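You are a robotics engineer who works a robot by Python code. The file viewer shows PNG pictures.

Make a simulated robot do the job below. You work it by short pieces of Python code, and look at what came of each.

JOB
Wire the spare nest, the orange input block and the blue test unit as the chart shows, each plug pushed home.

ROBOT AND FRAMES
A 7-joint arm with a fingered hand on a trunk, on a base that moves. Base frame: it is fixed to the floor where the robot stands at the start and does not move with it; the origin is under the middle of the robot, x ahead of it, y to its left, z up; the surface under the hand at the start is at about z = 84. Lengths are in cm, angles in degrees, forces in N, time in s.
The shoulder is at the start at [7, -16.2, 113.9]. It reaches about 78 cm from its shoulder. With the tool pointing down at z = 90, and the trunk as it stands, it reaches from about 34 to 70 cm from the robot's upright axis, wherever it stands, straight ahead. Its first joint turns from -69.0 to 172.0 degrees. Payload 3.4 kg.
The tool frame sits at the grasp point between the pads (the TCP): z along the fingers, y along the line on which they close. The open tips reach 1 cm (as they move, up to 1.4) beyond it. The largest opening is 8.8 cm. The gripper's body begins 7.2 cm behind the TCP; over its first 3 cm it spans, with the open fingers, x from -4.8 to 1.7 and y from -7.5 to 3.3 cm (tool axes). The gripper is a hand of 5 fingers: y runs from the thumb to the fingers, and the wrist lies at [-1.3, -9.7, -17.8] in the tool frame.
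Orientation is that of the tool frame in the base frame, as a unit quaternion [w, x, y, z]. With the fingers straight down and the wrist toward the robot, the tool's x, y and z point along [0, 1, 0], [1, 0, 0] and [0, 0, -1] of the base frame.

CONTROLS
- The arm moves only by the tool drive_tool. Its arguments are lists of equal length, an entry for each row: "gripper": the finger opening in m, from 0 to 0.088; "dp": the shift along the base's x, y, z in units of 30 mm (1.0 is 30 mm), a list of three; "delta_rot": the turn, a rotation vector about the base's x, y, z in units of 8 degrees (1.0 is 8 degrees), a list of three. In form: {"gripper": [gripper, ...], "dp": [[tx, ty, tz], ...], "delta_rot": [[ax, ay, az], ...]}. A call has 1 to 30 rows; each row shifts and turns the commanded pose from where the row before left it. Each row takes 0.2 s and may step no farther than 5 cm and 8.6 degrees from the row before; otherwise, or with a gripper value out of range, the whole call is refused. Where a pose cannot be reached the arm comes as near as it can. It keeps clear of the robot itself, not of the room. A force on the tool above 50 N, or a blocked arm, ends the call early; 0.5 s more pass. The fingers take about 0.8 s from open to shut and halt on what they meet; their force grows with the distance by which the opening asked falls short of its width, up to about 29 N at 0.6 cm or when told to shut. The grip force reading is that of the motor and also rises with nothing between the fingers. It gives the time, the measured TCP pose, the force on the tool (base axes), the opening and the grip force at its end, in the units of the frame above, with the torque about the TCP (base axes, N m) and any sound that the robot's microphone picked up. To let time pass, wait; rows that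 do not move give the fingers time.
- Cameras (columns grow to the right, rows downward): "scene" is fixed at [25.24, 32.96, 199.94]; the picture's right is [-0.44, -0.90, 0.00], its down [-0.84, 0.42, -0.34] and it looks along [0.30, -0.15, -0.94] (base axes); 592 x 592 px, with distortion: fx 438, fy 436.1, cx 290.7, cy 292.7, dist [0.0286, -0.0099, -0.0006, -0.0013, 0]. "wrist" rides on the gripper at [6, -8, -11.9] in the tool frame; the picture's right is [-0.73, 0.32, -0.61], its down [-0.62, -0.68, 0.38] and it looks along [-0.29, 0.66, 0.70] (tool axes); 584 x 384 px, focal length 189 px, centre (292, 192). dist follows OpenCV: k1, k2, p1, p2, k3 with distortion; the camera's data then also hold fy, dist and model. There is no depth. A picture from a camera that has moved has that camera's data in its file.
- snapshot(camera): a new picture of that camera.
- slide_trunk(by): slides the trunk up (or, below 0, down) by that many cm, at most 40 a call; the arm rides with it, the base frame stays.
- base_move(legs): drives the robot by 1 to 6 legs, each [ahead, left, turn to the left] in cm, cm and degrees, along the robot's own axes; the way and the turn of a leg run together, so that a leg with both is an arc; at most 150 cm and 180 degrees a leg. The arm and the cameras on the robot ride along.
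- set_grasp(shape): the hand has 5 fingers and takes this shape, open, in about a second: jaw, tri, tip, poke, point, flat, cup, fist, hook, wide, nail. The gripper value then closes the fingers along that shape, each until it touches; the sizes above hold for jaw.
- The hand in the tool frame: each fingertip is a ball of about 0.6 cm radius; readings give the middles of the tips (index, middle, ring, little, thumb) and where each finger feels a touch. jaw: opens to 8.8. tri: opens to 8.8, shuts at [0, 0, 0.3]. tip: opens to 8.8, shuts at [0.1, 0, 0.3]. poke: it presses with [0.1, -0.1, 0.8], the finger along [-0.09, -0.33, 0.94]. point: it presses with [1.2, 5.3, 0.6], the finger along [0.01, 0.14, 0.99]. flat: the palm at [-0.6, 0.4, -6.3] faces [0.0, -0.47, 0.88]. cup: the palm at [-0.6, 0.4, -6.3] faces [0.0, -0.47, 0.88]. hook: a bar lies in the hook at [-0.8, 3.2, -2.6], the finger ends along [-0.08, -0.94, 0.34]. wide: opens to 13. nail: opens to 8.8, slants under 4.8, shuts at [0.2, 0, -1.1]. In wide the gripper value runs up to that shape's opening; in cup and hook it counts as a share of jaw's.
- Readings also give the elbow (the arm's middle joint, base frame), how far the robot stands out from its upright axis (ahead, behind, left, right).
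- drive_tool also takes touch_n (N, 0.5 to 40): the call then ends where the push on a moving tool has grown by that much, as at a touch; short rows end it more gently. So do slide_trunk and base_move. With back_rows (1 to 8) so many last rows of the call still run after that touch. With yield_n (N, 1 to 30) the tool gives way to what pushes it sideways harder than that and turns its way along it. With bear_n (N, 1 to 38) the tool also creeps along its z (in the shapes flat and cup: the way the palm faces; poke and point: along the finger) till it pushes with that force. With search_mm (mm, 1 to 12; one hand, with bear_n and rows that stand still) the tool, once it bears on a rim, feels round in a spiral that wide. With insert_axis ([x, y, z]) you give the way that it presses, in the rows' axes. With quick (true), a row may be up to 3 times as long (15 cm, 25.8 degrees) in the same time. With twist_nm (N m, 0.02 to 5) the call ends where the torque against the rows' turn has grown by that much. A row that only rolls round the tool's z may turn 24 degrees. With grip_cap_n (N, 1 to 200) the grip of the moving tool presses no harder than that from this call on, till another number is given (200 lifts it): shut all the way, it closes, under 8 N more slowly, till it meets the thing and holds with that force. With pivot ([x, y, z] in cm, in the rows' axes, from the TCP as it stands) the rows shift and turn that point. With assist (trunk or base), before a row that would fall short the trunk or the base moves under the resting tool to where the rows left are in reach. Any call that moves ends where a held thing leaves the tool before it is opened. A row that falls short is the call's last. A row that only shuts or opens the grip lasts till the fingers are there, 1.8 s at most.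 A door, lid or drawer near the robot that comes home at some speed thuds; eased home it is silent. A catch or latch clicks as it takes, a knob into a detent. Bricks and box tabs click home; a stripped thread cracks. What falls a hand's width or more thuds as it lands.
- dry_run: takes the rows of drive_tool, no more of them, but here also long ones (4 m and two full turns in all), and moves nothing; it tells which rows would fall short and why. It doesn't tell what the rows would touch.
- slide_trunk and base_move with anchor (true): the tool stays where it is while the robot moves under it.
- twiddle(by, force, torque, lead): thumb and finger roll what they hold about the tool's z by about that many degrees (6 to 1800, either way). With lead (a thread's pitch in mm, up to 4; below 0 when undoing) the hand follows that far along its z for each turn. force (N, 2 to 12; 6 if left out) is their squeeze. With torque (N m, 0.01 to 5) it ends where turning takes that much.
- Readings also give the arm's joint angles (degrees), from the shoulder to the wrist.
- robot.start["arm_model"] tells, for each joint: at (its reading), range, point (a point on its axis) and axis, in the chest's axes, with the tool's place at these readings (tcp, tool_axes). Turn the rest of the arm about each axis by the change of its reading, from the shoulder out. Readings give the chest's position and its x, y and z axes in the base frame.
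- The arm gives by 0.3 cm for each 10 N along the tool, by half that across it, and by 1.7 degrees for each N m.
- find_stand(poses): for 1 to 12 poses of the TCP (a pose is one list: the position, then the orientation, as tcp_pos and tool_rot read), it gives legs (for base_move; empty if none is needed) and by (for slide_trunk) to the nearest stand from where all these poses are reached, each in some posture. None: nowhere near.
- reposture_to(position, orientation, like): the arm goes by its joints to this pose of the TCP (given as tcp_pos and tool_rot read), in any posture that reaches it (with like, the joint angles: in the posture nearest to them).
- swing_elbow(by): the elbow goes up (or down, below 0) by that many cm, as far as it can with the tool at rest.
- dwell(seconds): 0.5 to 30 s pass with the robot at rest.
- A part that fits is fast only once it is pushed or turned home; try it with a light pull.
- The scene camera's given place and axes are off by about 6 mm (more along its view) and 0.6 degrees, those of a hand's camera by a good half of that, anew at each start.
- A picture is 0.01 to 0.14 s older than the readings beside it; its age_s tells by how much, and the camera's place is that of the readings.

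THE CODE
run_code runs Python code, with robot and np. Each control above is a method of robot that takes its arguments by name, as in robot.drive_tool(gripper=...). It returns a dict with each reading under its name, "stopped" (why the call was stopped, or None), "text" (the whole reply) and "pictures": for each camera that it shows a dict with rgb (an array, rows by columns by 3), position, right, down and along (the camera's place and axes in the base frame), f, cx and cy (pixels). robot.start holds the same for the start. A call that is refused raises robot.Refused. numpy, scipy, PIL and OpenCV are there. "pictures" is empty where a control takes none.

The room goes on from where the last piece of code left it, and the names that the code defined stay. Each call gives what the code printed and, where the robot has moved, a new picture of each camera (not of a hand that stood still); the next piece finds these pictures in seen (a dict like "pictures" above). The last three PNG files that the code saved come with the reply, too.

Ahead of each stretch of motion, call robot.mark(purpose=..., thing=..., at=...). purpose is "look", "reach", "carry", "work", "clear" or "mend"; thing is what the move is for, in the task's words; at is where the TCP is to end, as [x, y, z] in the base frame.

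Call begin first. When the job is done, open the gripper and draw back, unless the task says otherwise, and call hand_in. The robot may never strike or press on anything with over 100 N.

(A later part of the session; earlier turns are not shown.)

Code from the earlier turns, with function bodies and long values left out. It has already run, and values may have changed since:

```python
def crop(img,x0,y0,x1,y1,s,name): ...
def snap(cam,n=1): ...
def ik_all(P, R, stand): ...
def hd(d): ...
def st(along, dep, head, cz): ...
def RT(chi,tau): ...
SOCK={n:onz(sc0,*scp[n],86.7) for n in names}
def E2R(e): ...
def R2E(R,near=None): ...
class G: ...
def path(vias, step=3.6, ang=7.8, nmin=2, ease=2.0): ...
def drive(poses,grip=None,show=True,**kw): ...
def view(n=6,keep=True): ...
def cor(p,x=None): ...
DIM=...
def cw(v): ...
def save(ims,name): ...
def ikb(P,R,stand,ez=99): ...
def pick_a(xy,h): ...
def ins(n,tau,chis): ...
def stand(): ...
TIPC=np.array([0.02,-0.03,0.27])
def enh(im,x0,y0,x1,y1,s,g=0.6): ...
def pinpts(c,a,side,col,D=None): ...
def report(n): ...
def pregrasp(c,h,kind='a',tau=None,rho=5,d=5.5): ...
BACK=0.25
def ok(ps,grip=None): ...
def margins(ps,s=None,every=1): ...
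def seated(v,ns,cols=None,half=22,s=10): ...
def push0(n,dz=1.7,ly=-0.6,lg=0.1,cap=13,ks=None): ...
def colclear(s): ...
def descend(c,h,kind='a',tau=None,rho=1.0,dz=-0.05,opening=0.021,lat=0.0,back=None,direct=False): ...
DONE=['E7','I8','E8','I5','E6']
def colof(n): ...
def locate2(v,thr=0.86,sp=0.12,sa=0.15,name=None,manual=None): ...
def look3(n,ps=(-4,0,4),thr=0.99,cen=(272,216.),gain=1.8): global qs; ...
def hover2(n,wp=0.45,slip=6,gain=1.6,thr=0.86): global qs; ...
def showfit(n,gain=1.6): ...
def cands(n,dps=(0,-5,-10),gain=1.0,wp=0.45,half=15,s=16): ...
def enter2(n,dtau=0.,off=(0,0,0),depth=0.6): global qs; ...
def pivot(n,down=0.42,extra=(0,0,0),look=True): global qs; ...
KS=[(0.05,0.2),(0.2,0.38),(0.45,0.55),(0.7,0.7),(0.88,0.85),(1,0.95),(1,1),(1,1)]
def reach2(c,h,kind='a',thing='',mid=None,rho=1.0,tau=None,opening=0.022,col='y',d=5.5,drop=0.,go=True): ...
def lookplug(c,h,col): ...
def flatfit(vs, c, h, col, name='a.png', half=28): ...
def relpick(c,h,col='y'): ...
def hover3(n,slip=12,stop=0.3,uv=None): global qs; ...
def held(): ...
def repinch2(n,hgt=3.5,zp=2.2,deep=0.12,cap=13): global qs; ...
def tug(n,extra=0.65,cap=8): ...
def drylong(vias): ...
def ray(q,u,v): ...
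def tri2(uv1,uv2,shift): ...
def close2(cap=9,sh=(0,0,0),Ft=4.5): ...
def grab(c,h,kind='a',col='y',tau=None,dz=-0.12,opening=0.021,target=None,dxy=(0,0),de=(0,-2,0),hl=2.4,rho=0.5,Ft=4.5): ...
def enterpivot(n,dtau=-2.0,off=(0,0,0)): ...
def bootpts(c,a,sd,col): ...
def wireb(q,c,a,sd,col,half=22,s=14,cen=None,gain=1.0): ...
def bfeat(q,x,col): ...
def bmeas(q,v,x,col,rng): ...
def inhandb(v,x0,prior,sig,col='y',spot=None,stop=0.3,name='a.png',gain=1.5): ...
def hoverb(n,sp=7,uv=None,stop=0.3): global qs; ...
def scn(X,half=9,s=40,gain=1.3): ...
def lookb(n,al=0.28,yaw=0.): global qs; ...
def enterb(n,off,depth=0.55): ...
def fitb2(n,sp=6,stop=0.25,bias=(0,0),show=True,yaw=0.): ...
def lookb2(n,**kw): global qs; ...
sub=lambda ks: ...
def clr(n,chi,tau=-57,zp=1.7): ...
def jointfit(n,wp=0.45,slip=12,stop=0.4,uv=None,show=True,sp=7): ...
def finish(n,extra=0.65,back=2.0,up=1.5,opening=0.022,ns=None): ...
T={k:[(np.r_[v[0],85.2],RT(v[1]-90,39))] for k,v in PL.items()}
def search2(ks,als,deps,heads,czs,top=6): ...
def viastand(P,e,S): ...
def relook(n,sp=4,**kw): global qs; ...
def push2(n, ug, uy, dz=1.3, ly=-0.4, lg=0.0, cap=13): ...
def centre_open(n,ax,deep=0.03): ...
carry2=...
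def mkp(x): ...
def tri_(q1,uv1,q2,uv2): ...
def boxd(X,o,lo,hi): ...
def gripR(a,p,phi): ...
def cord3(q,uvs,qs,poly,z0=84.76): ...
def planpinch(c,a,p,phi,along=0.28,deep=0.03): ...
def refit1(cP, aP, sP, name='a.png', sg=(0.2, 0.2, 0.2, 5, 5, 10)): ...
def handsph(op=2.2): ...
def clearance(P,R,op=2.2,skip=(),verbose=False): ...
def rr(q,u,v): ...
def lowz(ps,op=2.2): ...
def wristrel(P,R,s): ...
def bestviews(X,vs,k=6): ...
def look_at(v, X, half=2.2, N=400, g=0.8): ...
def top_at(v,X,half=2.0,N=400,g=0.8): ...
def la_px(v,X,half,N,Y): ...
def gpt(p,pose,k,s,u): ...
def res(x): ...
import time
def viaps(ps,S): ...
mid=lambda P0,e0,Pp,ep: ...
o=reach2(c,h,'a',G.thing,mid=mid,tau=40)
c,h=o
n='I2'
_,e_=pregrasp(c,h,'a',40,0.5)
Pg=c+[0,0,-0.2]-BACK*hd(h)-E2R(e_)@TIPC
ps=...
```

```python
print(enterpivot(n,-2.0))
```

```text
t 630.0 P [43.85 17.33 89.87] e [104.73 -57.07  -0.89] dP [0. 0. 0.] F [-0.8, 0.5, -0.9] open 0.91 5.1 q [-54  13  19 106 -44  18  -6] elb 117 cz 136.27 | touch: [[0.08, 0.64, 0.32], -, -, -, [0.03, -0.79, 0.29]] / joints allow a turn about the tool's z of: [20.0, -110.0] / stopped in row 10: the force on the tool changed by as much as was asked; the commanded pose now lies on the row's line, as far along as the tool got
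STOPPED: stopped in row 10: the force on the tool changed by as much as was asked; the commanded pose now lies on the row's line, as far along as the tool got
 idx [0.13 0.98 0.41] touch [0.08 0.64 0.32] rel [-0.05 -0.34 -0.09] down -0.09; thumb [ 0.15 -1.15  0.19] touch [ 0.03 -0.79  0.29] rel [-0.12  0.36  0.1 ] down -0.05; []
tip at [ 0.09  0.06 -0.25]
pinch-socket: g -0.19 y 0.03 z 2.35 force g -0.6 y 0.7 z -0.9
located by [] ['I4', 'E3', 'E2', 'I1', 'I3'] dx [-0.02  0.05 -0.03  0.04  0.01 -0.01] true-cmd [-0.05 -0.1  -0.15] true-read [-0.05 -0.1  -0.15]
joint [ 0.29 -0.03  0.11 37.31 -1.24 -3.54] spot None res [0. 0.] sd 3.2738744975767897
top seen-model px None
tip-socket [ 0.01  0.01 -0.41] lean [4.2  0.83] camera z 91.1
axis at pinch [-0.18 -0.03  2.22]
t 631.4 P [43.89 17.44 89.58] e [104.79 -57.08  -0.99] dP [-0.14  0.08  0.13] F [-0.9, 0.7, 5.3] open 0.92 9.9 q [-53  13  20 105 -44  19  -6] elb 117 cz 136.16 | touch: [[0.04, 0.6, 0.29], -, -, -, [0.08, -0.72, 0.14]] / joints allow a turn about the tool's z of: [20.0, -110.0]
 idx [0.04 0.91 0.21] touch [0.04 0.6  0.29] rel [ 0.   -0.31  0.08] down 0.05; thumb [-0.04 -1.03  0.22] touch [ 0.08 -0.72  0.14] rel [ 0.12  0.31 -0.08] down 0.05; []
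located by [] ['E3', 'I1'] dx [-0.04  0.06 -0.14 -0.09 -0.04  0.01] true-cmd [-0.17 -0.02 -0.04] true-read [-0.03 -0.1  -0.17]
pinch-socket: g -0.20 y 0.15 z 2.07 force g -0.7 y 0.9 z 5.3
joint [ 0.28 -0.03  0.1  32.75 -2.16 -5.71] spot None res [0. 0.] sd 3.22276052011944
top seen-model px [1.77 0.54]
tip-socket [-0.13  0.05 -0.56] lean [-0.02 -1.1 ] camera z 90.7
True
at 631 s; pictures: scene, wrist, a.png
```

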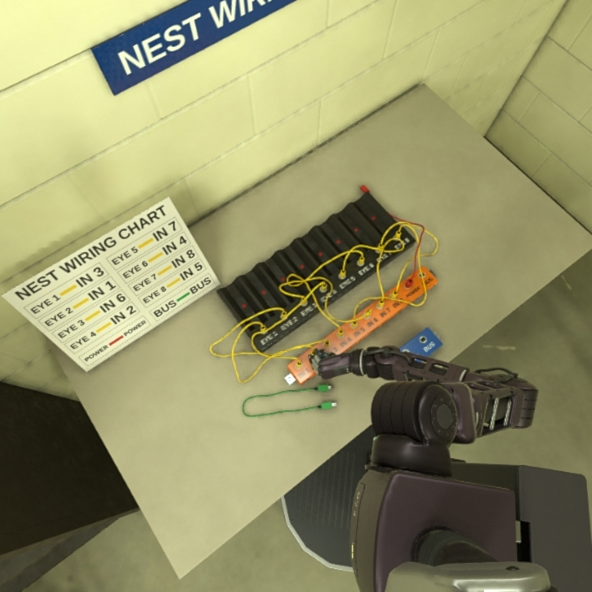

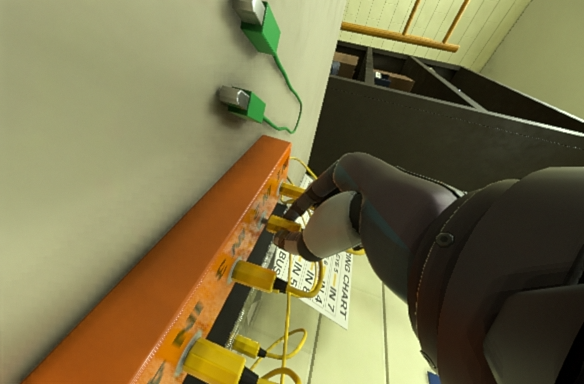

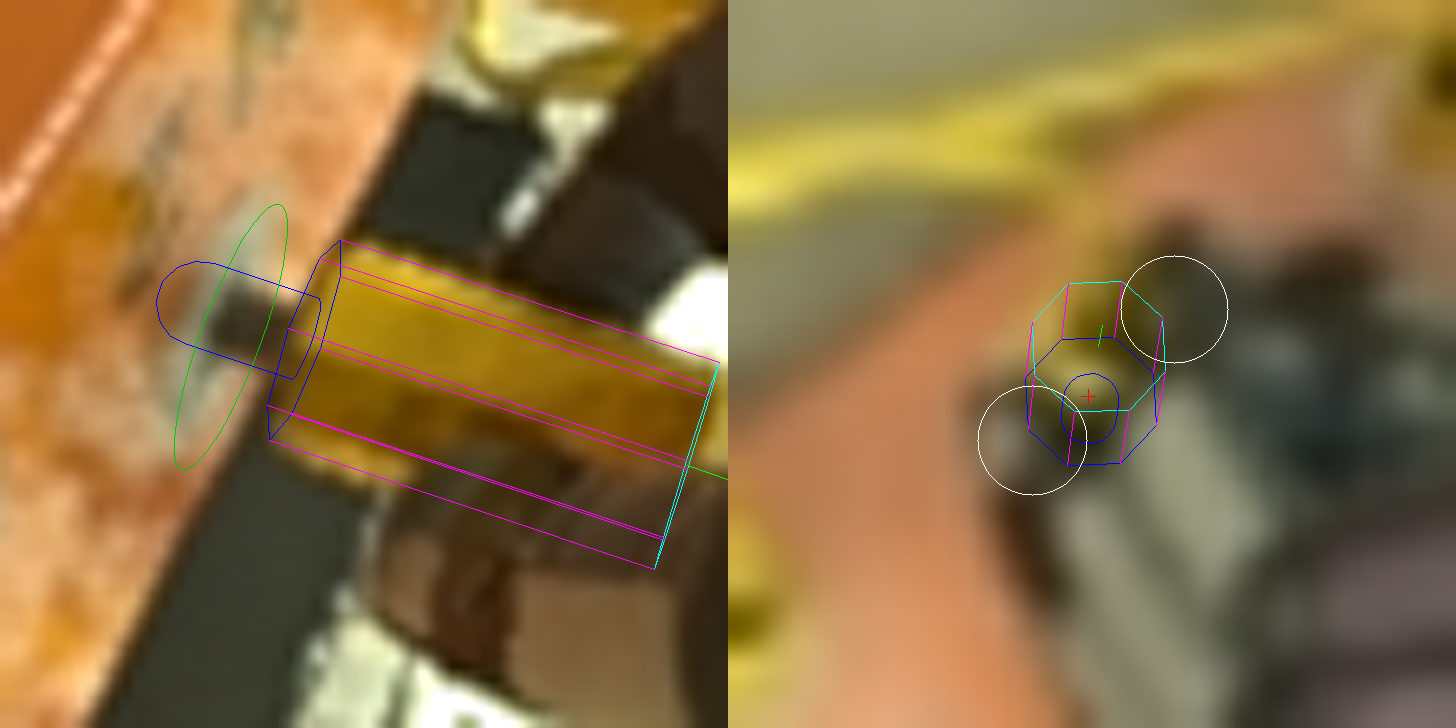

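```python
r=push0(n,dz=1.25,ly=-0.45,lg=0.05,cap=13,ks=KS); print(G.snap)
w=view(4); locate2(w); save(seated(w,[n],half=18,s=12),'b.png')
```

```text
t 633.1 P [44.13 17.39 88.7 ] e [105.02 -57.44  -1.35] dP [-0.07  0.45  0.5 ] F [-0.6, 2.9, 14.9] open 0.88 13.1 q [-52  12  20 102 -43  21  -7] elb 116 cz 136.25 | touch: [[0.21, 0.7, 0.43], -, -, -, [-0.07, -0.6, 0.24]] / joints allow a turn about the tool's z of: [20.0, -110.0] / heard: snap
 idx [0.15 1.04 0.39] touch [0.21 0.7  0.43] rel [ 0.06 -0.34  0.04] down 0.08; thumb [-0.09 -0.98  0.19] touch [-0.07 -0.6   0.24] rel [0.02 0.38 0.05] down 0.03; []
pinch-socket: g 0.07 y 0.14 z 1.13 force g 0.2 y 3.0 z 14.9
True
located by [] ['E3', 'I3'] dx [-0.06  0.15 -0.07 -0.06 -0.02  0.  ] true-cmd [-0.15  0.19  0.39] true-read [-0.09 -0.27 -0.11]
at 633 s; pictures: scene, wrist, b.png
```

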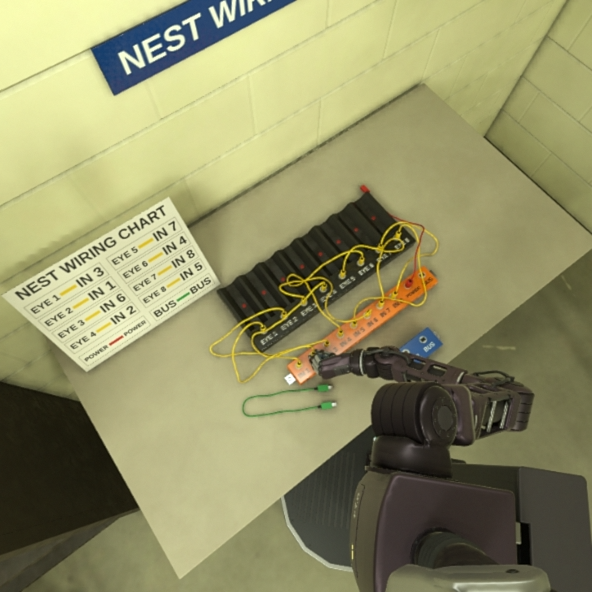

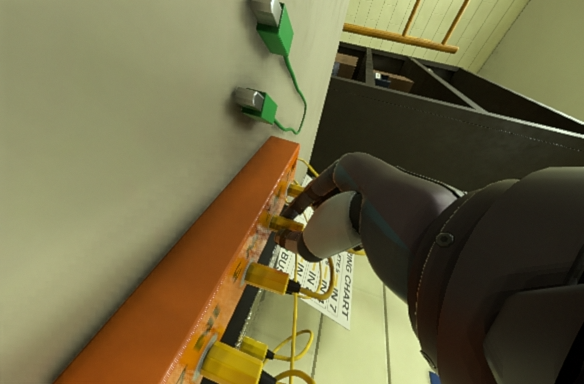

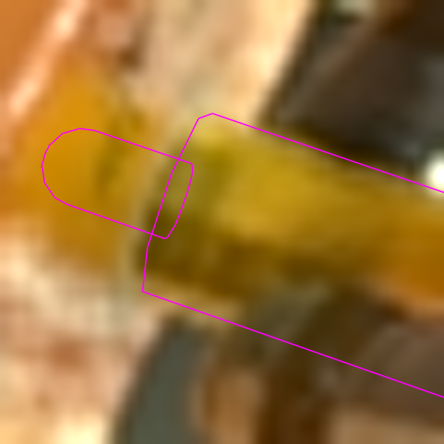

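```python
print(finish(n,extra=0.65,back=2.4,up=1.2)); print(DONE,len(DONE))
qs=cor(snap('scene',8)); crop(qs['rgb'],190,170,470,480,4,'a.png')
```

```text
t 634.3 P [44.14 17.3  89.24] e [104.74 -56.97  -0.9 ] dP [ 0.01  0.1  -0.11] F [-1.2, 0.1, -5.3] open 0.88 8.0 q [-53  13  20 104 -44  19  -6] elb 117 cz 136.29 | mean force: [-0.69, 1.37, -4.84] / touch: [[0.11, 0.57, 0.33], -, -, -, [0.38, -0.66, 0.3]] / joints allow a turn about the tool's z of: [20.0, -110.0]
pinch-socket: g -0.11 y -0.06 z 1.44 force g -0.3 y 1.5 z -4.8
t 636.9 P [42.14 16.69 91.88] e [104.73 -57.07  -0.89] dP [-0.05  0.02  0.03] F [0.4, 0.1, 0.3] open 2.31 0.0 q [-59  12  20 112 -44  17  -6] elb 118 cz 136.32 | joints allow a turn about the tool's z of: [10.0, -100.0]
located by [] ['I4', 'E3', 'E2', 'I1', 'I3', 'I2'] dx [-0.02  0.03 -0.03 -0.05 -0.02  0.  ] true-cmd [-0.04 -0.05 -0.06] true-read [ 0.01 -0.07 -0.09]
True
['E7', 'I8', 'E8', 'I5', 'E6', 'OP', 'I4', 'E5', 'I7', 'E3', 'I6', 'E2', 'I1', 'E1', 'I3', 'E4', 'I2'] 17
at 637 s; pictures: scene, wrist, b.png, a.png
```

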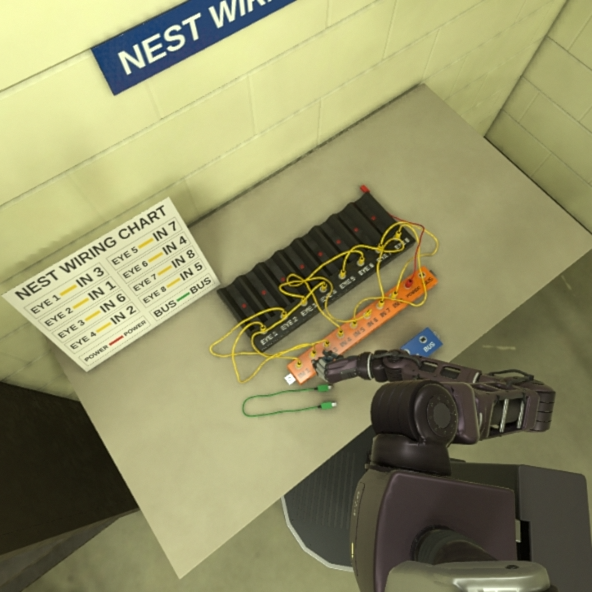

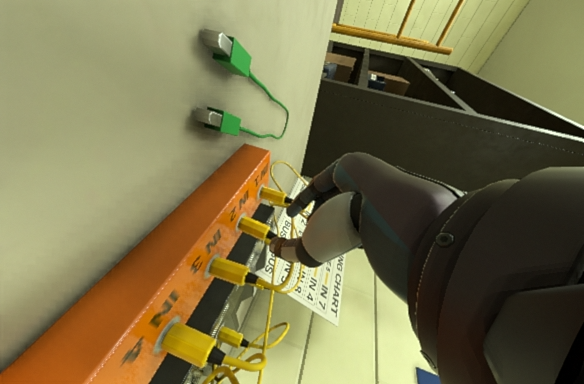

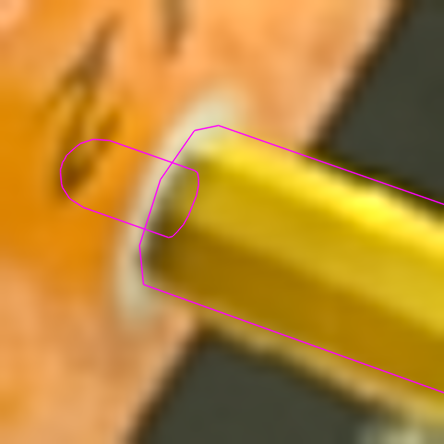

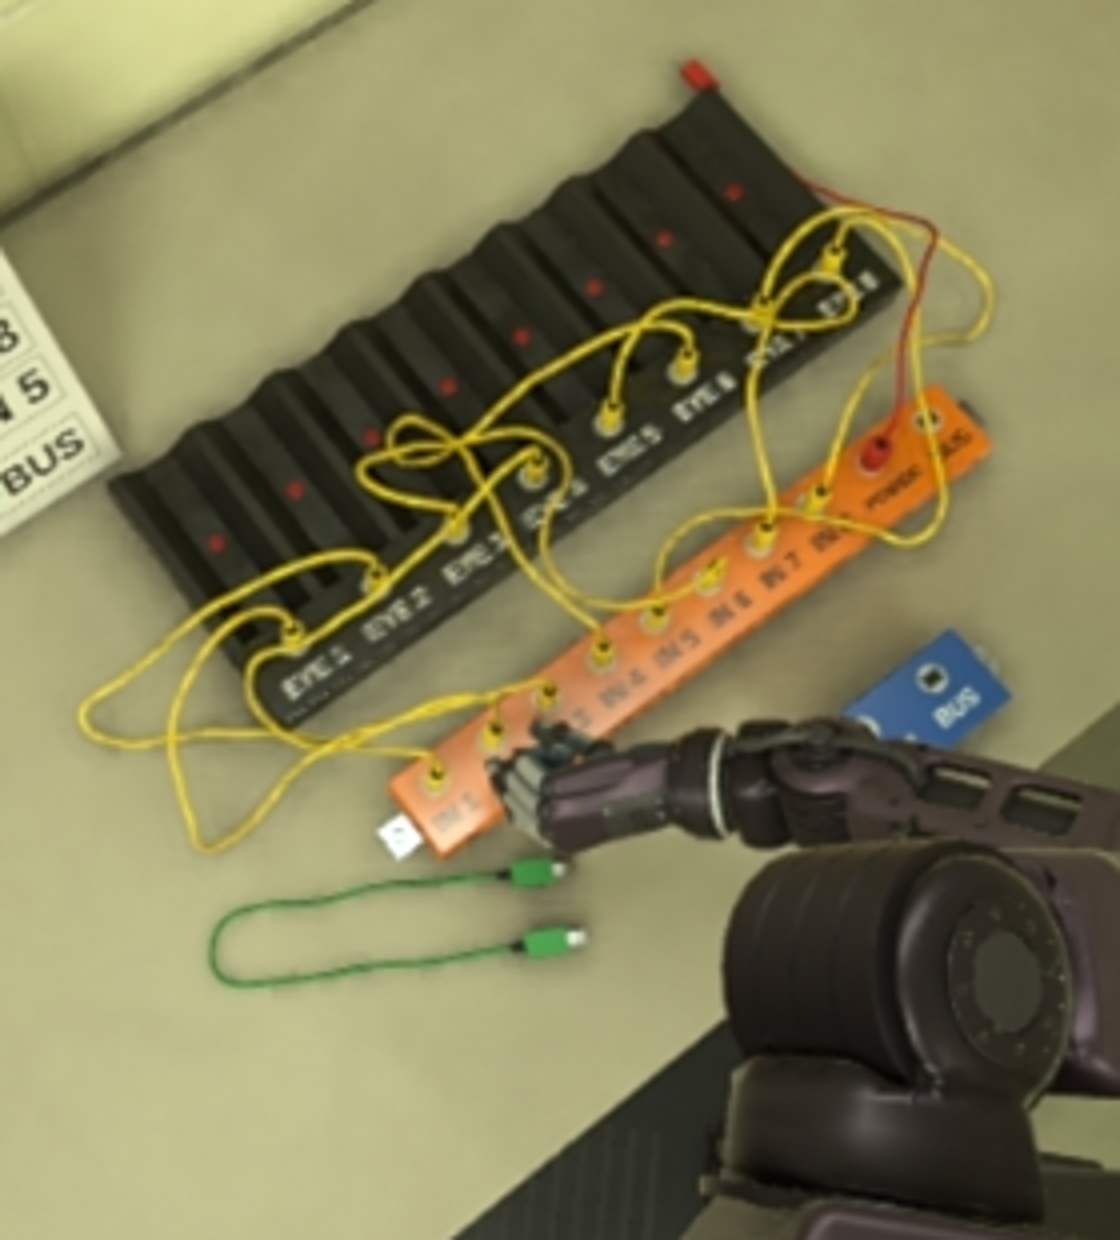

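```python
w=view(6); locate2(w)
cg1,hg1=flatfit([cw(w),qs],np.array([35.7,18.6,84.76]),-111,'g',name='a.png'); cg2,hg2=flatfit([cw(w),qs],np.array([31.5,20.1,84.76]),-107.5,'g',name='b.png')
for tau in (34,37,40,43):
    for cc,hh in((cg1,hg1),(cg2,hg2)):
        _,e_=pregrasp(cc,hh,'a',tau,0.5); R_=E2R(e_); Pg=cc+[0,0,0.05]-BACK*hd(hh)-R_@TIPC
        print(tau,cc.round(1),e_,clearance(Pg,R_,2.3,verbose=True),round(ikb(Pg,R_,stand())[0]))
for s_ in('OB','BB'):
  for tau in (-48,-52,-56,-60):
    R_=RT(10.1,tau); print(s_,tau,clearance(SOCK[s_]+[0,0,1.2]-R_@TIPC,R_,1.3,verbose=True))
```

```text
located by [] ['I4', 'E3', 'E2', 'I1', 'I3', 'I2'] dx [-0.02  0.03 -0.03 -0.05 -0.02  0.  ] true-cmd [-0.04 -0.05 -0.06] true-read [ 0.01 -0.07 -0.09]
flat plug [35.73 18.47 84.76] h -111.5 roll -0.2 cost 0.22
flat plug [31.44 19.8  84.76] h -108.6 roll 0.2 cost 0.19
34 [35.7 18.5 84.8] [158.46  34.     0.5 ] [(-0.06, 'block', 19), (0.77, 'I1', 21), (1.01, 'table', 0)] 27
34 [31.4 19.8 84.8] [161.42  34.     0.5 ] [(1.01, 'table', 0), (3.37, 'I1', 23), (3.44, 'block', 19)] 30
37 [35.7 18.5 84.8] [158.46  37.     0.5 ] [(-0.19, 'block', 19), (0.59, 'I1', 21), (1.01, 'table', 10)] 24
37 [31.4 19.8 84.8] [161.42  37.     0.5 ] [(1.01, 'table', 10), (3.3, 'block', 20), (3.33, 'I1', 23)] 27
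40 [35.7 18.5 84.8] [158.46  40.     0.5 ] [(-0.33, 'block', 19), (0.47, 'I1', 21), (0.73, 'table', 13)] 22
40 [31.4 19.8 84.8] [161.42  40.     0.5 ] [(0.73, 'table', 13), (3.09, 'block', 20), (3.33, 'I1', 23)] 25
43 [35.7 18.5 84.8] [158.46  43.     0.5 ] [(-0.48, 'block', 19), (0.41, 'I1', 21), (0.42, 'table', 13)] 19
43 [31.4 19.8 84.8] [161.42  43.     0.5 ] [(0.42, 'table', 13), (2.88, 'block', 20), (3.37, 'I1', 23)] 23
OB -48 [(0.57, 'block', 0), (1.07, 'OP', 20), (3.4, 'I8', 22)]
OB -52 [(0.58, 'block', 0), (0.85, 'OP', 20), (2.78, 'I8', 22)]
OB -56 [(0.54, 'OP', 8), (0.58, 'block', 0), (2.17, 'I8', 22)]
OB -60 [(0.19, 'OP', 8), (0.58, 'block', 0), (1.55, 'I8', 22)]
BB -48 [(0.58, 'blue', 0), (5.07, 'table', 0), (7.33, 'block', 3)]
BB -52 [(0.58, 'blue', 0), (5.07, 'table', 0), (7.26, 'block', 3)]
BB -56 [(0.58, 'blue', 0), (4.54, 'table', 25), (7.19, 'block', 3)]
BB -60 [(0.58, 'blue', 0), (3.6, 'table', 25), (7.09, 'block', 4)]
at 637 s; pictures: a.png, b.png
```

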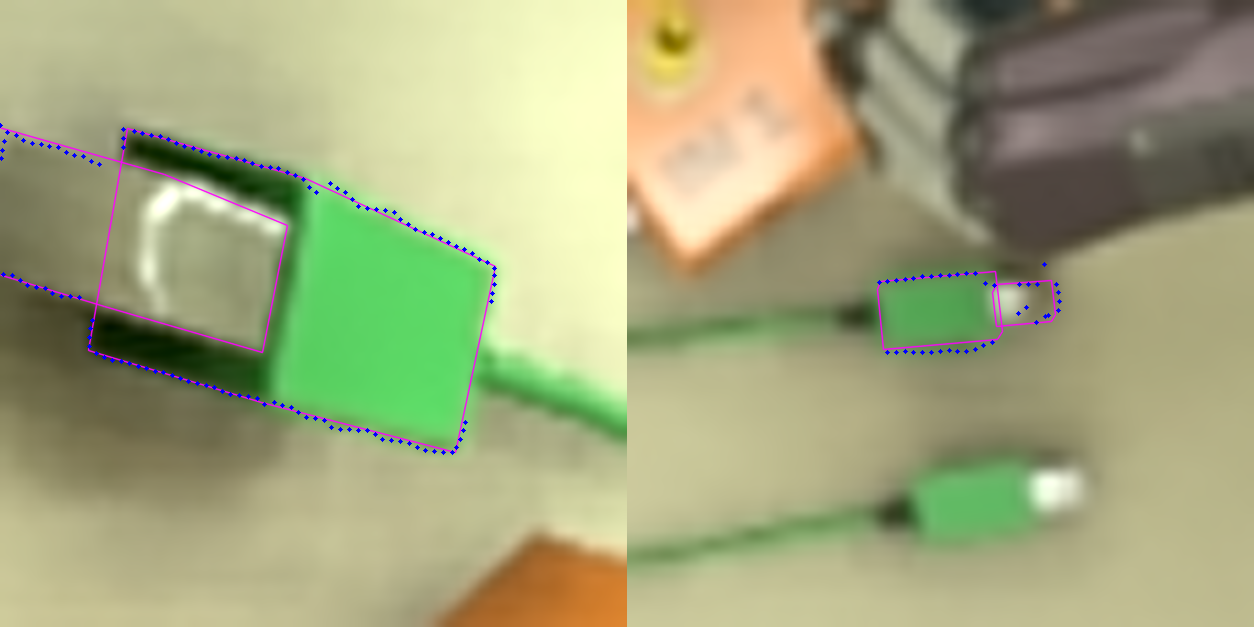

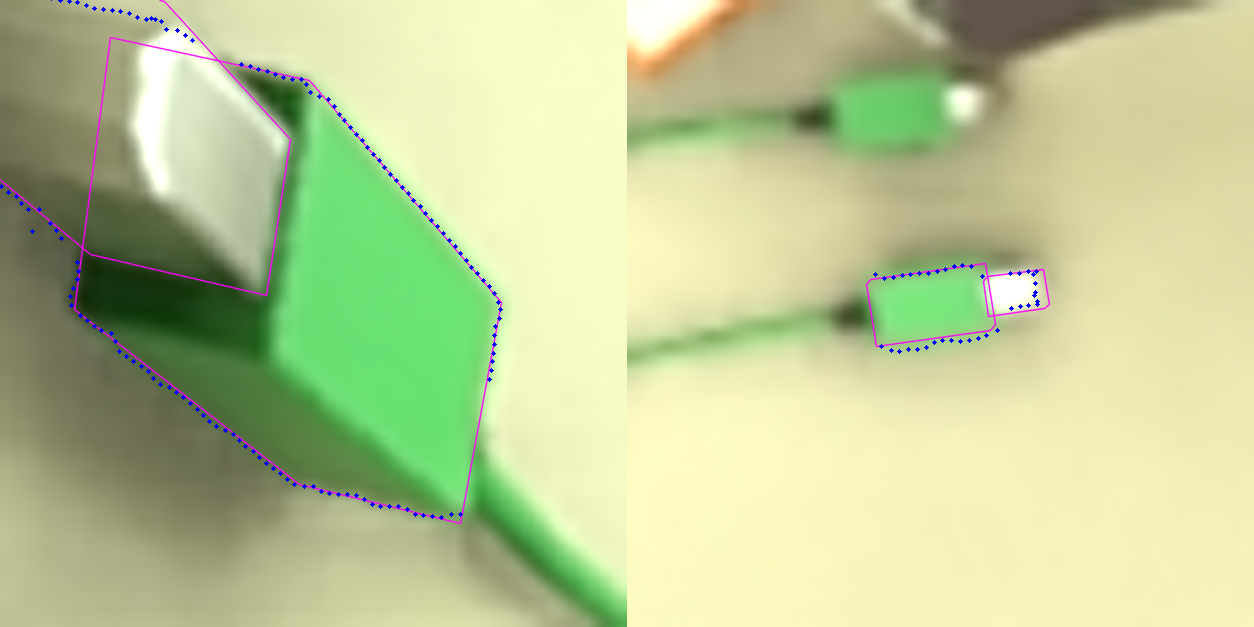

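```python
_pinpts_old=pinpts
def pinpts(c,a,side,col,D=None):
    if col!='g': return _pinpts_old(c,a,side,col,D)
    D=D or DIM[col]; side=side-(side@a)*a; side/=np.linalg.norm(side); u=np.cross(a,side)
    rg=lambda w_,h_:np.array([sx*w_*side+sy*h_*u for sx,sy in((1,1),(-1,1),(-1,-1),(1,-1))])
    return np.vstack([c+a*D['L']/2+rg(D['pw']/2,D['ph']/2),c+a*(D['L']/2+D['pin']-0.2)+rg(D['pw']/2,D['ph']/2),c+a*(D['L']/2+D['pin'])+rg(D['pw']/2-0.24,D['ph']/2-0.04)])
for tau,rho in ((35,5),(36,6),(33,4)):
    _,e_=pregrasp(cg1,hg1,'a',tau,rho); R_=E2R(e_); Pg=cg1+[0,0,0.08]-BACK*hd(hg1)-R_@TIPC
    print(tau,rho,clearance(Pg,R_,2.15,verbose=True),[clearance(Pg-d*R_[:,2]+[0,0,u],R_,2.2) for d,u in((1,0.6),(2.5,0.4),(5.5,0))])
Pp,ep=pregrasp(cg1,hg1,'a',35,5,5.0); Pg=Pp+5*E2R(ep)[:,2]; P0=G.P.copy(); e0=G.e.copy(); print(Pp,ep)
for (k1,t1,k2,t2) in ((.3,.3,.7,.7),(.5,.2,.9,.6),(.1,.4,.5,.85)):
    mid=lambda P0,e0,Pp,ep:[(np.array([39.5,16.5,94.]),e0+(ep-e0)*[k1,t1,t1]),(np.array([37.5,19.5,93.5]),e0+(ep-e0)*[k2,t2,t2])]
    ps=path(mid(P0,e0,Pp,ep)+[(Pp,ep),(Pg,ep)]); print(margins(ps,every=2).round(),[clearance(P,R) for P,R in ps[::2]]); ok(ps,0.022)
```

```text
35 5 [(0.23, 'block', 19), (0.91, 'table', 0), (1.27, 'I1', 23)] [0.86, 1.04, 1.9]
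36 6 [(0.24, 'block', 19), (0.89, 'table', 0), (1.33, 'I1', 23)] [0.87, 1.05, 1.88]
33 4 [(0.25, 'block', 19), (0.94, 'table', 0), (1.27, 'I1', 23)] [0.87, 1.08, 1.98]
[36.56 21.68 89.04] [158.46  35.     5.  ]
[22. 25. 15. 14. 17. 29. 32. 26. 28.] [1.73, 3.13, 4.13, 4.36, 4.52, 4.86, 3.92, 1.02, 0.15]
17 rows: every row is in reach
[21. 26. 14. 13. 14. 26. 34. 27. 28.] [1.73, 2.89, 3.83, 4.06, 4.28, 4.64, 4.12, 3.04, 0.42]
18 rows: every row is in reach
[21. 23. 15. 15. 15. 31. 34. 26. 28.] [1.65, 3.04, 4.17, 4.65, 4.75, 4.91, 4.7, 3.14, 0.42]
18 rows: every row is in reach
at 637 s; pictures: scene, wrist
```

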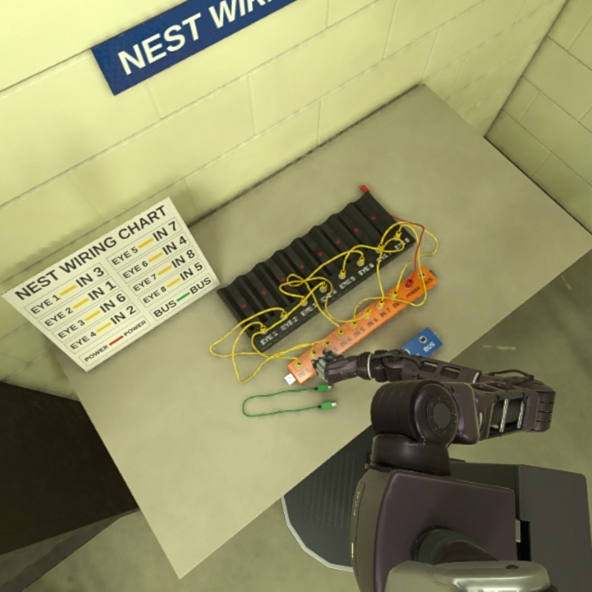

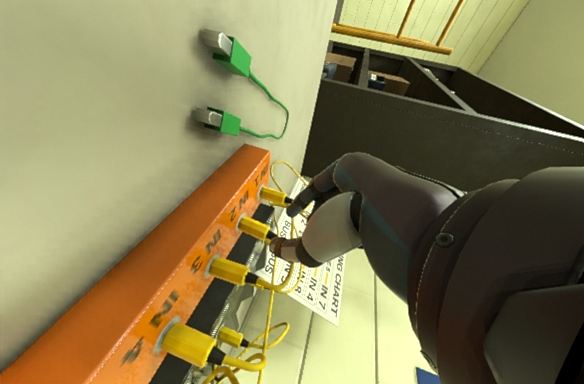

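```python
G.thing='green lead: plug for the orange BUS socket'; n='OB'
mid=lambda P0,e0,Pp,ep:[(np.array([39.5,16.5,94.]),e0+(ep-e0)*[.3,.3,.3]),(np.array([37.5,19.5,93.5]),e0+(ep-e0)*[.7,.7,.7])]
G.col='g'; ps=path(mid(G.P,G.e.copy(),Pp,ep)+[(Pp,ep)])
if ok(ps,0.022):
    robot.mark(purpose='reach',thing=G.thing,at=[float(t) for t in cg1]); r=drive(ps,0.022)
    w=view(4); G.w=w; locate2(w); o=flatfit([cw(w)],cg1,hg1,'g'); print(o)
```

```text
16 rows: every row is in reach
t 641.3 P [36.42 21.59 89.03] e [158.32  34.83   4.8 ] dP [-0.14 -0.09 -0.01] F [0.4, 0.3, -0.5] open 2.31 0.1 q [ 16  56 -57  92 -86  81 109] elb 118 cz 136.21 | joints allow a turn about the tool's z of: [50.0, -70.0]
located by [] ['I2'] dx [ 0.02 -0.01  0.01 -0.    0.01 -0.01] true-cmd [-0.1  -0.03 -0.04] true-read [ 0.04  0.06 -0.03]
flat plug [35.76 18.67 84.77] h -111.5 roll 0.9 cost 0.09
(array([35.76, 18.67, 84.76]), np.float64(-111.51828489060048))
at 641 s; pictures: scene, wrist, a.png
```

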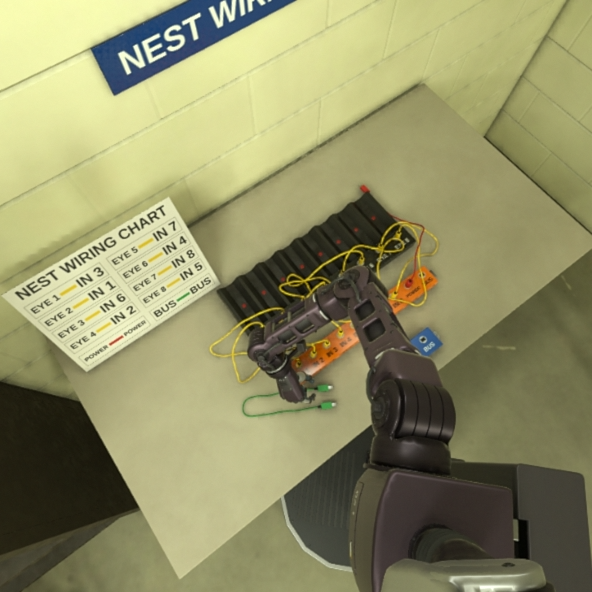

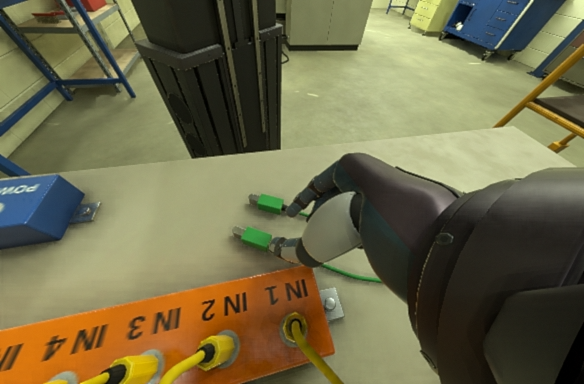

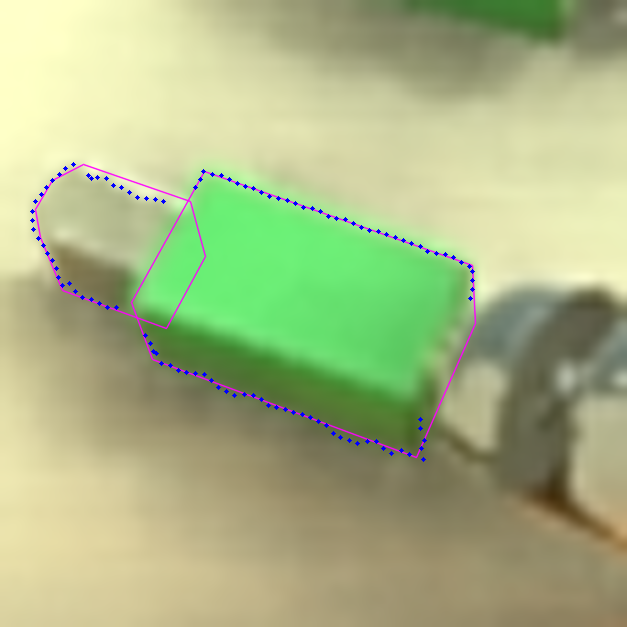

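```python
c,h=o
_,e_=pregrasp(c,h,'a',35,4.5); e_[0]+=360*np.round((G.e[0]-e_[0])/360); Pg=c+[0,0,-0.1]-BACK*hd(h)-E2R(e_)@TIPC
if ok(path([(Pg,e_)],step=1.2),0.0215):
    r=descend(c,h,'a',tau=35,rho=4.5,dz=-0.04,opening=0.0215); rel=relpick(c,h,'g')
    save([enh(G.w['rgb'],220,150,380,300,6,0.8)],'b.png')
```

```text
6 rows: every row is in reach
target [35.87 19.08 84.92]
t 643.2 P [35.9  19.35 85.01] e [158.84  35.18   4.28] dP [-0.07  0.25  0.05] F [-1.6, 0.9, 6.9] open 2.21 0.1 q [ 22  56 -72  84 -81  72 101] elb 119 cz 136.35 | touch: [[-0.22, 1.72, 0.92], -, -, -, -] / joints allow a turn about the tool's z of: [50.0, -80.0]
 idx [0.11 1.61 0.29] touch [-0.22  1.72  0.92] rel [-0.33  0.11  0.63] down 0.71; thumb [ 0.01 -1.6   0.14] []
located by [] ['I1'] dx [-0.04  0.04 -0.03 -0.01 -0.01  0.01] true-cmd [-0.13  0.2   0.11] true-read [-0.06 -0.05  0.06]
flat plug [35.77 18.71 84.76] h -109.6 roll 0.7 cost 0.14
mid [35.78 19.14 84.93] plug rel: along 0.40 y -0.14 z -0.17
at 643 s; pictures: scene, wrist, a.png, b.png
```

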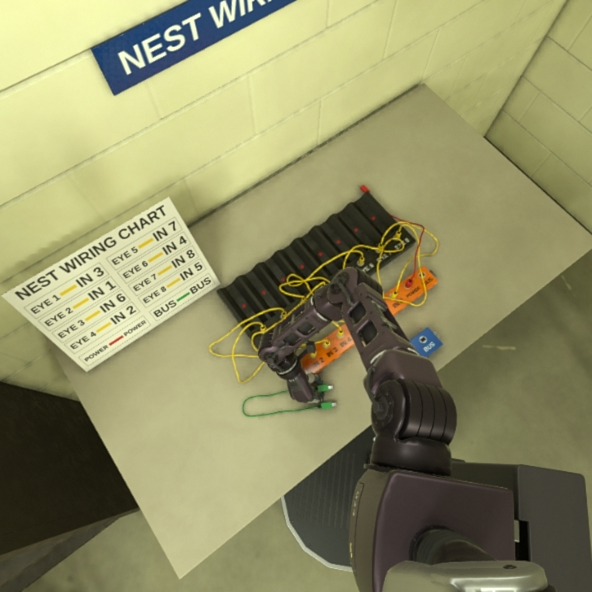

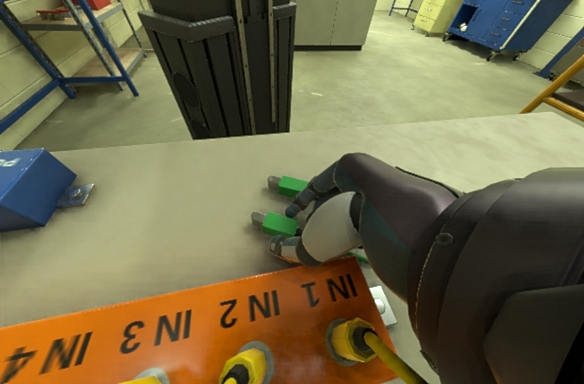

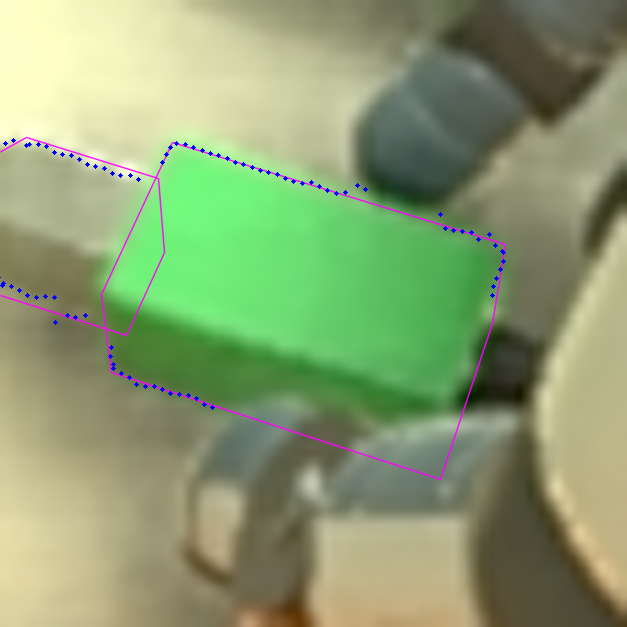

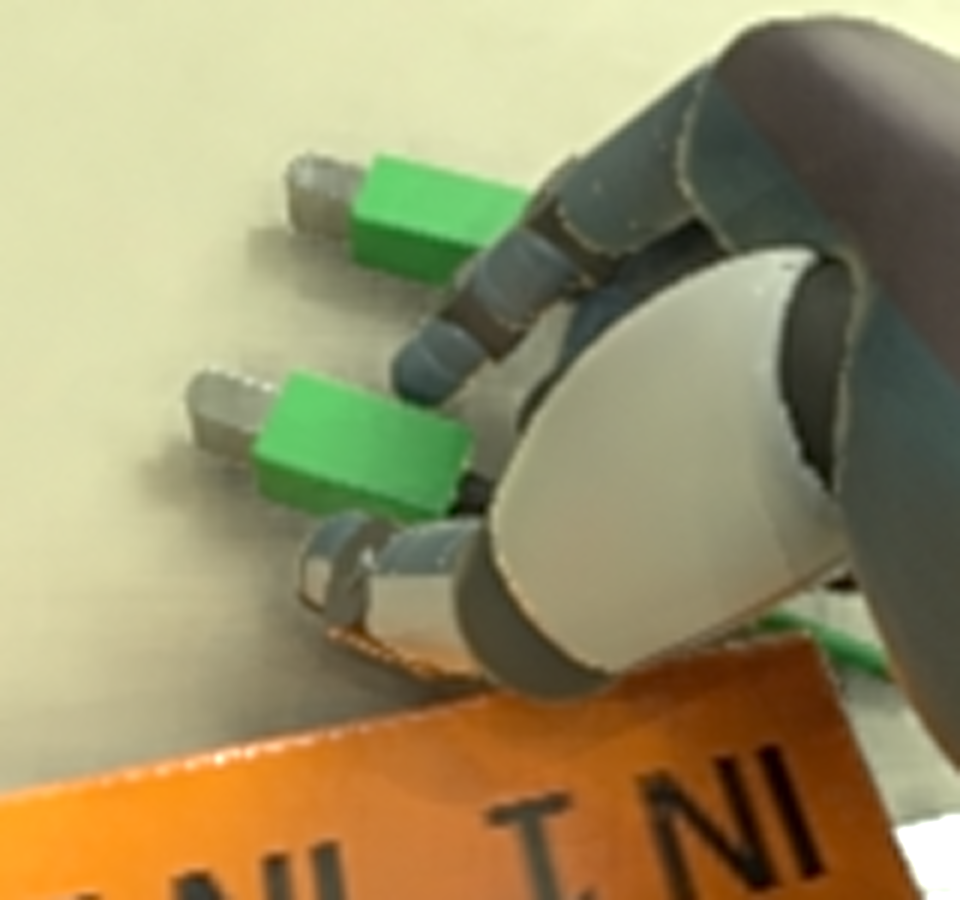

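```python
print(close2(Ft=4.0))
```

```text
t 644.7 P [35.87 19.23 85.1 ] e [158.73  35.14   4.47] dP [-0.1   0.13  0.03] F [0.5, -0.6, 0.2] open 1.36 4.0 q [ 22  56 -72  84 -81  71 102] elb 119 cz 136.36 | touch: [[-0.06, 0.93, 0.38], -, -, -, [0.1, -0.67, 0.2]] / joints allow a turn about the tool's z of: [50.0, -80.0]
 idx [0.08 1.15 0.36] touch [-0.06  0.93  0.38] rel [-0.14 -0.22  0.02] down 0.08; thumb [ 0.12 -1.09  0.13] touch [ 0.1  -0.67  0.2 ] rel [-0.02  0.42  0.07] down 0.10; []
in hand [ 0.3   0.01  0.13 35.31 -4.03 -3.12] sd [0.95 0.81] cost 0.22 n 60 tip [ 2.44 -0.13  2.07]
True
at 645 s; pictures: scene, wrist, a.png
```

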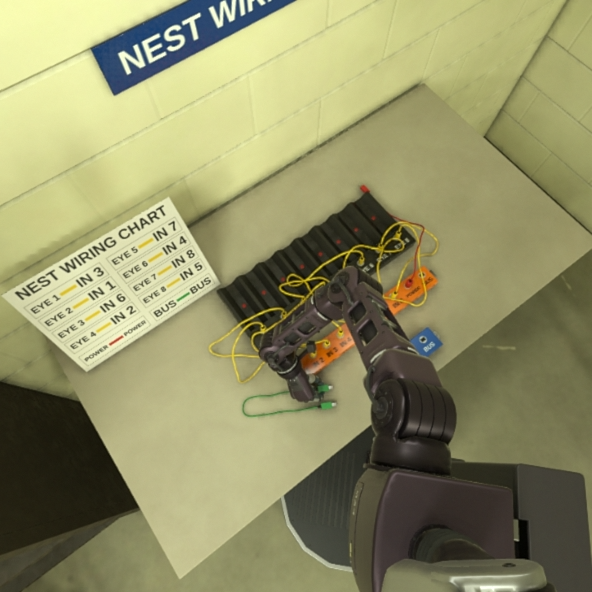

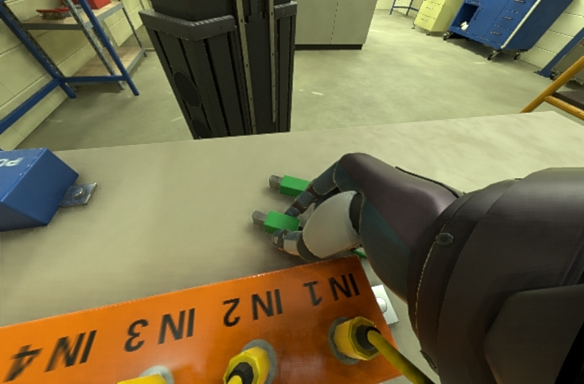

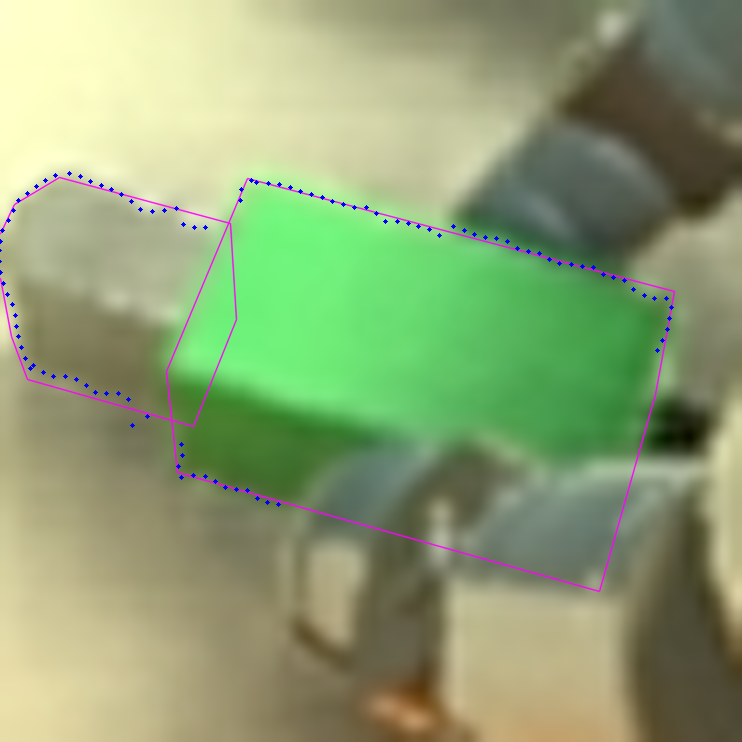

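```python
for s_ in('OB','BB'): T[s_+'A']=ins(s_,-60,[10])
T['Ga']=pick_a((35,12),130); T['Gb']=pick_a((34,15),165); T['Gc']=pick_a((33,17),200)
ks=['OBA','BBA','Ga','Gb','Gc']; TAB3=[]; s0=stand()
for hh in range(-10,61,10):
    for al in range(10,51,5):
        for dep in (10,15,20,25,30):
            cc,l=colclear(st(al,dep,hh,0))
            if cc<3.5 or l<4: continue
            for cz in (128,136):
                s=st(al,dep,hh,cz); TAB3.append([al,dep,hh,cz]+[ikb(*T[k][0],s)[0] for k in ks]+[np.hypot(s[0]-s0[0],s[1]-s0[1])])
TAB3=np.array(TAB3)
for hh in range(-10,61,10):
    A_=TAB3[TAB3[:,2]==hh]; m=A_[:,4:7].min(1)-0.3*A_[:,-1]
    for i in np.argsort(-m)[:3]: print(A_[i].round())
```

```text
[ 25.  15. -10. 136.  43.  36.  43.  25. -90.   3.]
[ 30.  15. -10. 136.  49.  41.  36.  20.  -2.   8.]
[ 30.  10. -10. 136.  50.  36.  39.  27.  15.   9.]
[ 30.  15.   0. 136.  50.  37.  38.  23.  11.   8.]
[ 25.  15.   0. 136.  44.  35.  44.  29.  14.   3.]
[ 25.  20.   0. 136.  44.  34.  41.  22.  -0.   6.]
[ 30.  20.  10. 136.  49.  37.  35.  19.   5.   9.]
[ 25.  20.  10. 136.  45.  34.  41.  25.   9.   6.]
[ 25.  25.  10. 136.  46.  32.  38.  16.  -8.  10.]
[ 25.  20.  20. 136.  47.  31.  42.  27.  14.   6.]
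[ 30.  20.  20. 136.  52.  31.  34.  21.  11.   9.]
[ 25.  25.  20. 136.  47.  32.  38.  19.  -2.  10.]
[ 25.  30.  30. 136.  39.  33.  34.  11.  -9.  15.]
[ 25.  25.  30. 136.  49.  31.  38.  21.   7.  10.]
[ 30.  30.  30. 128.  51.  32.  31.  13.  -1.  17.]
[ 25.  30.  40. 136.  40.  31.  31.  13.  -3.  15.]
[ 30.  30.  40. 128.  52.  31.  29.  13.   2.  17.]
[ 30.  25.  40. 136.  40.  27.  28.  14.   6.  13.]
[ 25.  30.  50. 136.  37.  28.  30.  12.  -5.  15.]
[ 20.  30.  50. 136.  48.  24.  36.  20.   2.  15.]
[ 25.  30.  50. 128.  47.  23.  33.  19.   7.  15.]
[ 20.  30.  60. 136.  45.  22.  33.  18.   4.  15.]
[ 25.  30.  60. 136.  31.  20.  25.   9.  -4.  15.]
[ 20.  25.  60. 136.  37.  13.  34.  24.  15.  10.]
at 645 s; pictures: none, as the robot has not moved
```

```python
def ikf(P,R,stand,ez=99):
    o=ik_all(P,R,stand)
    if o is None: return -50,None,None
    q,m,E,Ec=o; m=np.minimum(m,1.0*(q[:,3]-14)); m[(E[:,2]<ez)|(q[:,1]<5)|(q[:,1]>100)|(q[:,5]<8)|((Ec[:,1]>-15)&(Ec[:,0]<22))]=-90
    i=m.argmax(); return m[i],q[i],E[i]
for s_ in('OB','BB'): T[s_+'B']=ins(s_,-58,[190])
for k in ('OBB','BBB','OBA','BBA','G1a'):
    for f in (ikb,ikf):
        m,q_,E_=f(*T[k][0],stand()); print(k,f.__name__,round(m),None if q_ is None else (q_.round(),E_.round()))
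```

```text
OBB ikb -81 None
OBB ikf -50 None
BBB ikb -7 None
BBB ikf -50 None
OBA ikb 28 (array([-37.,   5.,  58.,  81., -45., -26.,  22.]), array([ 16.,  -2., 111.]))
OBA ikf 23 (array([  10.,    6.,  124.,   81., -133.,   31.,   42.]), array([ 29.,  16., 106.]))
BBA ikb 3 (array([-63.,   6.,  12., 106., -61., -67.,  61.]), array([ 10.,  -8., 120.]))
BBA ikf 3 (array([ -63.,    6.,   12.,  106.,  119.,   67., -119.]), array([ 10.,  -8., 120.]))
G1a ikb 20 (array([  51.,   49., -123.,   75.,  133.,  -61.,  -94.]), array([ 49.,  16., 122.]))
G1a ikf 20 (array([  51.,   49., -123.,   75.,  -47.,   61.,   86.]), array([ 49.,  16., 122.]))
at 645 s; pictures: none, as the robot has not moved
```

```python
ks=['OBB','BBB','Ga','Gb','Gc','G1a']; TAB4=[]
def ik2(P,R,s): return max(ikf(P,R,s)[0],ikb(P,R,s)[0])
t0=time.time()
for hh in range(10,101,10):
    for al in range(-45,16,5):
        for dep in (4,7,11,16):
            cc,l=colclear(st(al,dep,hh,0))
            if cc<3.5 or l<4: continue
            for cz in (128,136,143):
                s=st(al,dep,hh,cz); TAB4.append([al,dep,hh,cz]+[(ikf if k[-1]=='B' else ikb)(*T[k][0],s)[0] for k in ks])
TAB4=np.array(TAB4); print(time.time()-t0)
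for combo in (['OBB'],['BBB'],['OBB','BBB'],['BBB','Ga'],['BBB','Gb'],['OBB','BBB','Gb'],['OBB','G1a']):
    m=TAB4[:,[4+ks.index(k) for k in combo]].min(1); i=np.argsort(-m)[:6]; print(combo,[tuple(int(t) for t in np.r_[m[a],TAB4[a,:4]]) for a in i])
```

```text
17.560757875442505
['OBB'] [(43, -35, 7, 50, 136), (42, -30, 4, 40, 136), (41, -35, 7, 40, 136), (41, -35, 7, 30, 128), (41, -35, 11, 50, 128), (40, -30, 7, 50, 136)]
['BBB'] [(59, -35, 11, 60, 143), (57, -30, 11, 60, 143), (57, -30, 7, 50, 143), (54, -35, 11, 50, 143), (54, -25, 4, 40, 143), (54, -25, 11, 60, 143)]
['OBB', 'BBB'] [(42, -35, 7, 50, 136), (41, -35, 7, 40, 136), (39, -30, 4, 40, 136), (39, -30, 4, 30, 136), (38, -30, 7, 40, 136), (38, -35, 7, 30, 136)]
['BBB', 'Ga'] [(44, -40, 16, 90, 136), (43, -15, 16, 50, 136), (43, -40, 16, 80, 136), (43, -15, 16, 60, 136), (43, -15, 16, 40, 136), (43, -20, 16, 50, 136)]
['BBB', 'Gb'] [(46, -10, 7, 50, 143), (45, -15, 11, 60, 143), (44, -5, 4, 40, 143), (43, -15, 16, 50, 136), (43, -15, 16, 60, 136), (43, -20, 16, 50, 136)]
['OBB', 'BBB', 'Gb'] [(33, -25, 7, 50, 136), (32, -30, 11, 60, 136), (32, -20, 4, 40, 136), (30, -40, 16, 70, 128), (29, -35, 16, 60, 128), (29, -20, 7, 50, 136)]
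['OBB', 'G1a'] [(10, -5, 7, 50, 128), (7, 0, 4, 40, 128), (4, -5, 11, 50, 128), (2, 0, 7, 40, 128), (1, 0, 7, 50, 128), (0, -5, 11, 60, 128)]
at 645 s; pictures: none, as the robot has not moved
```

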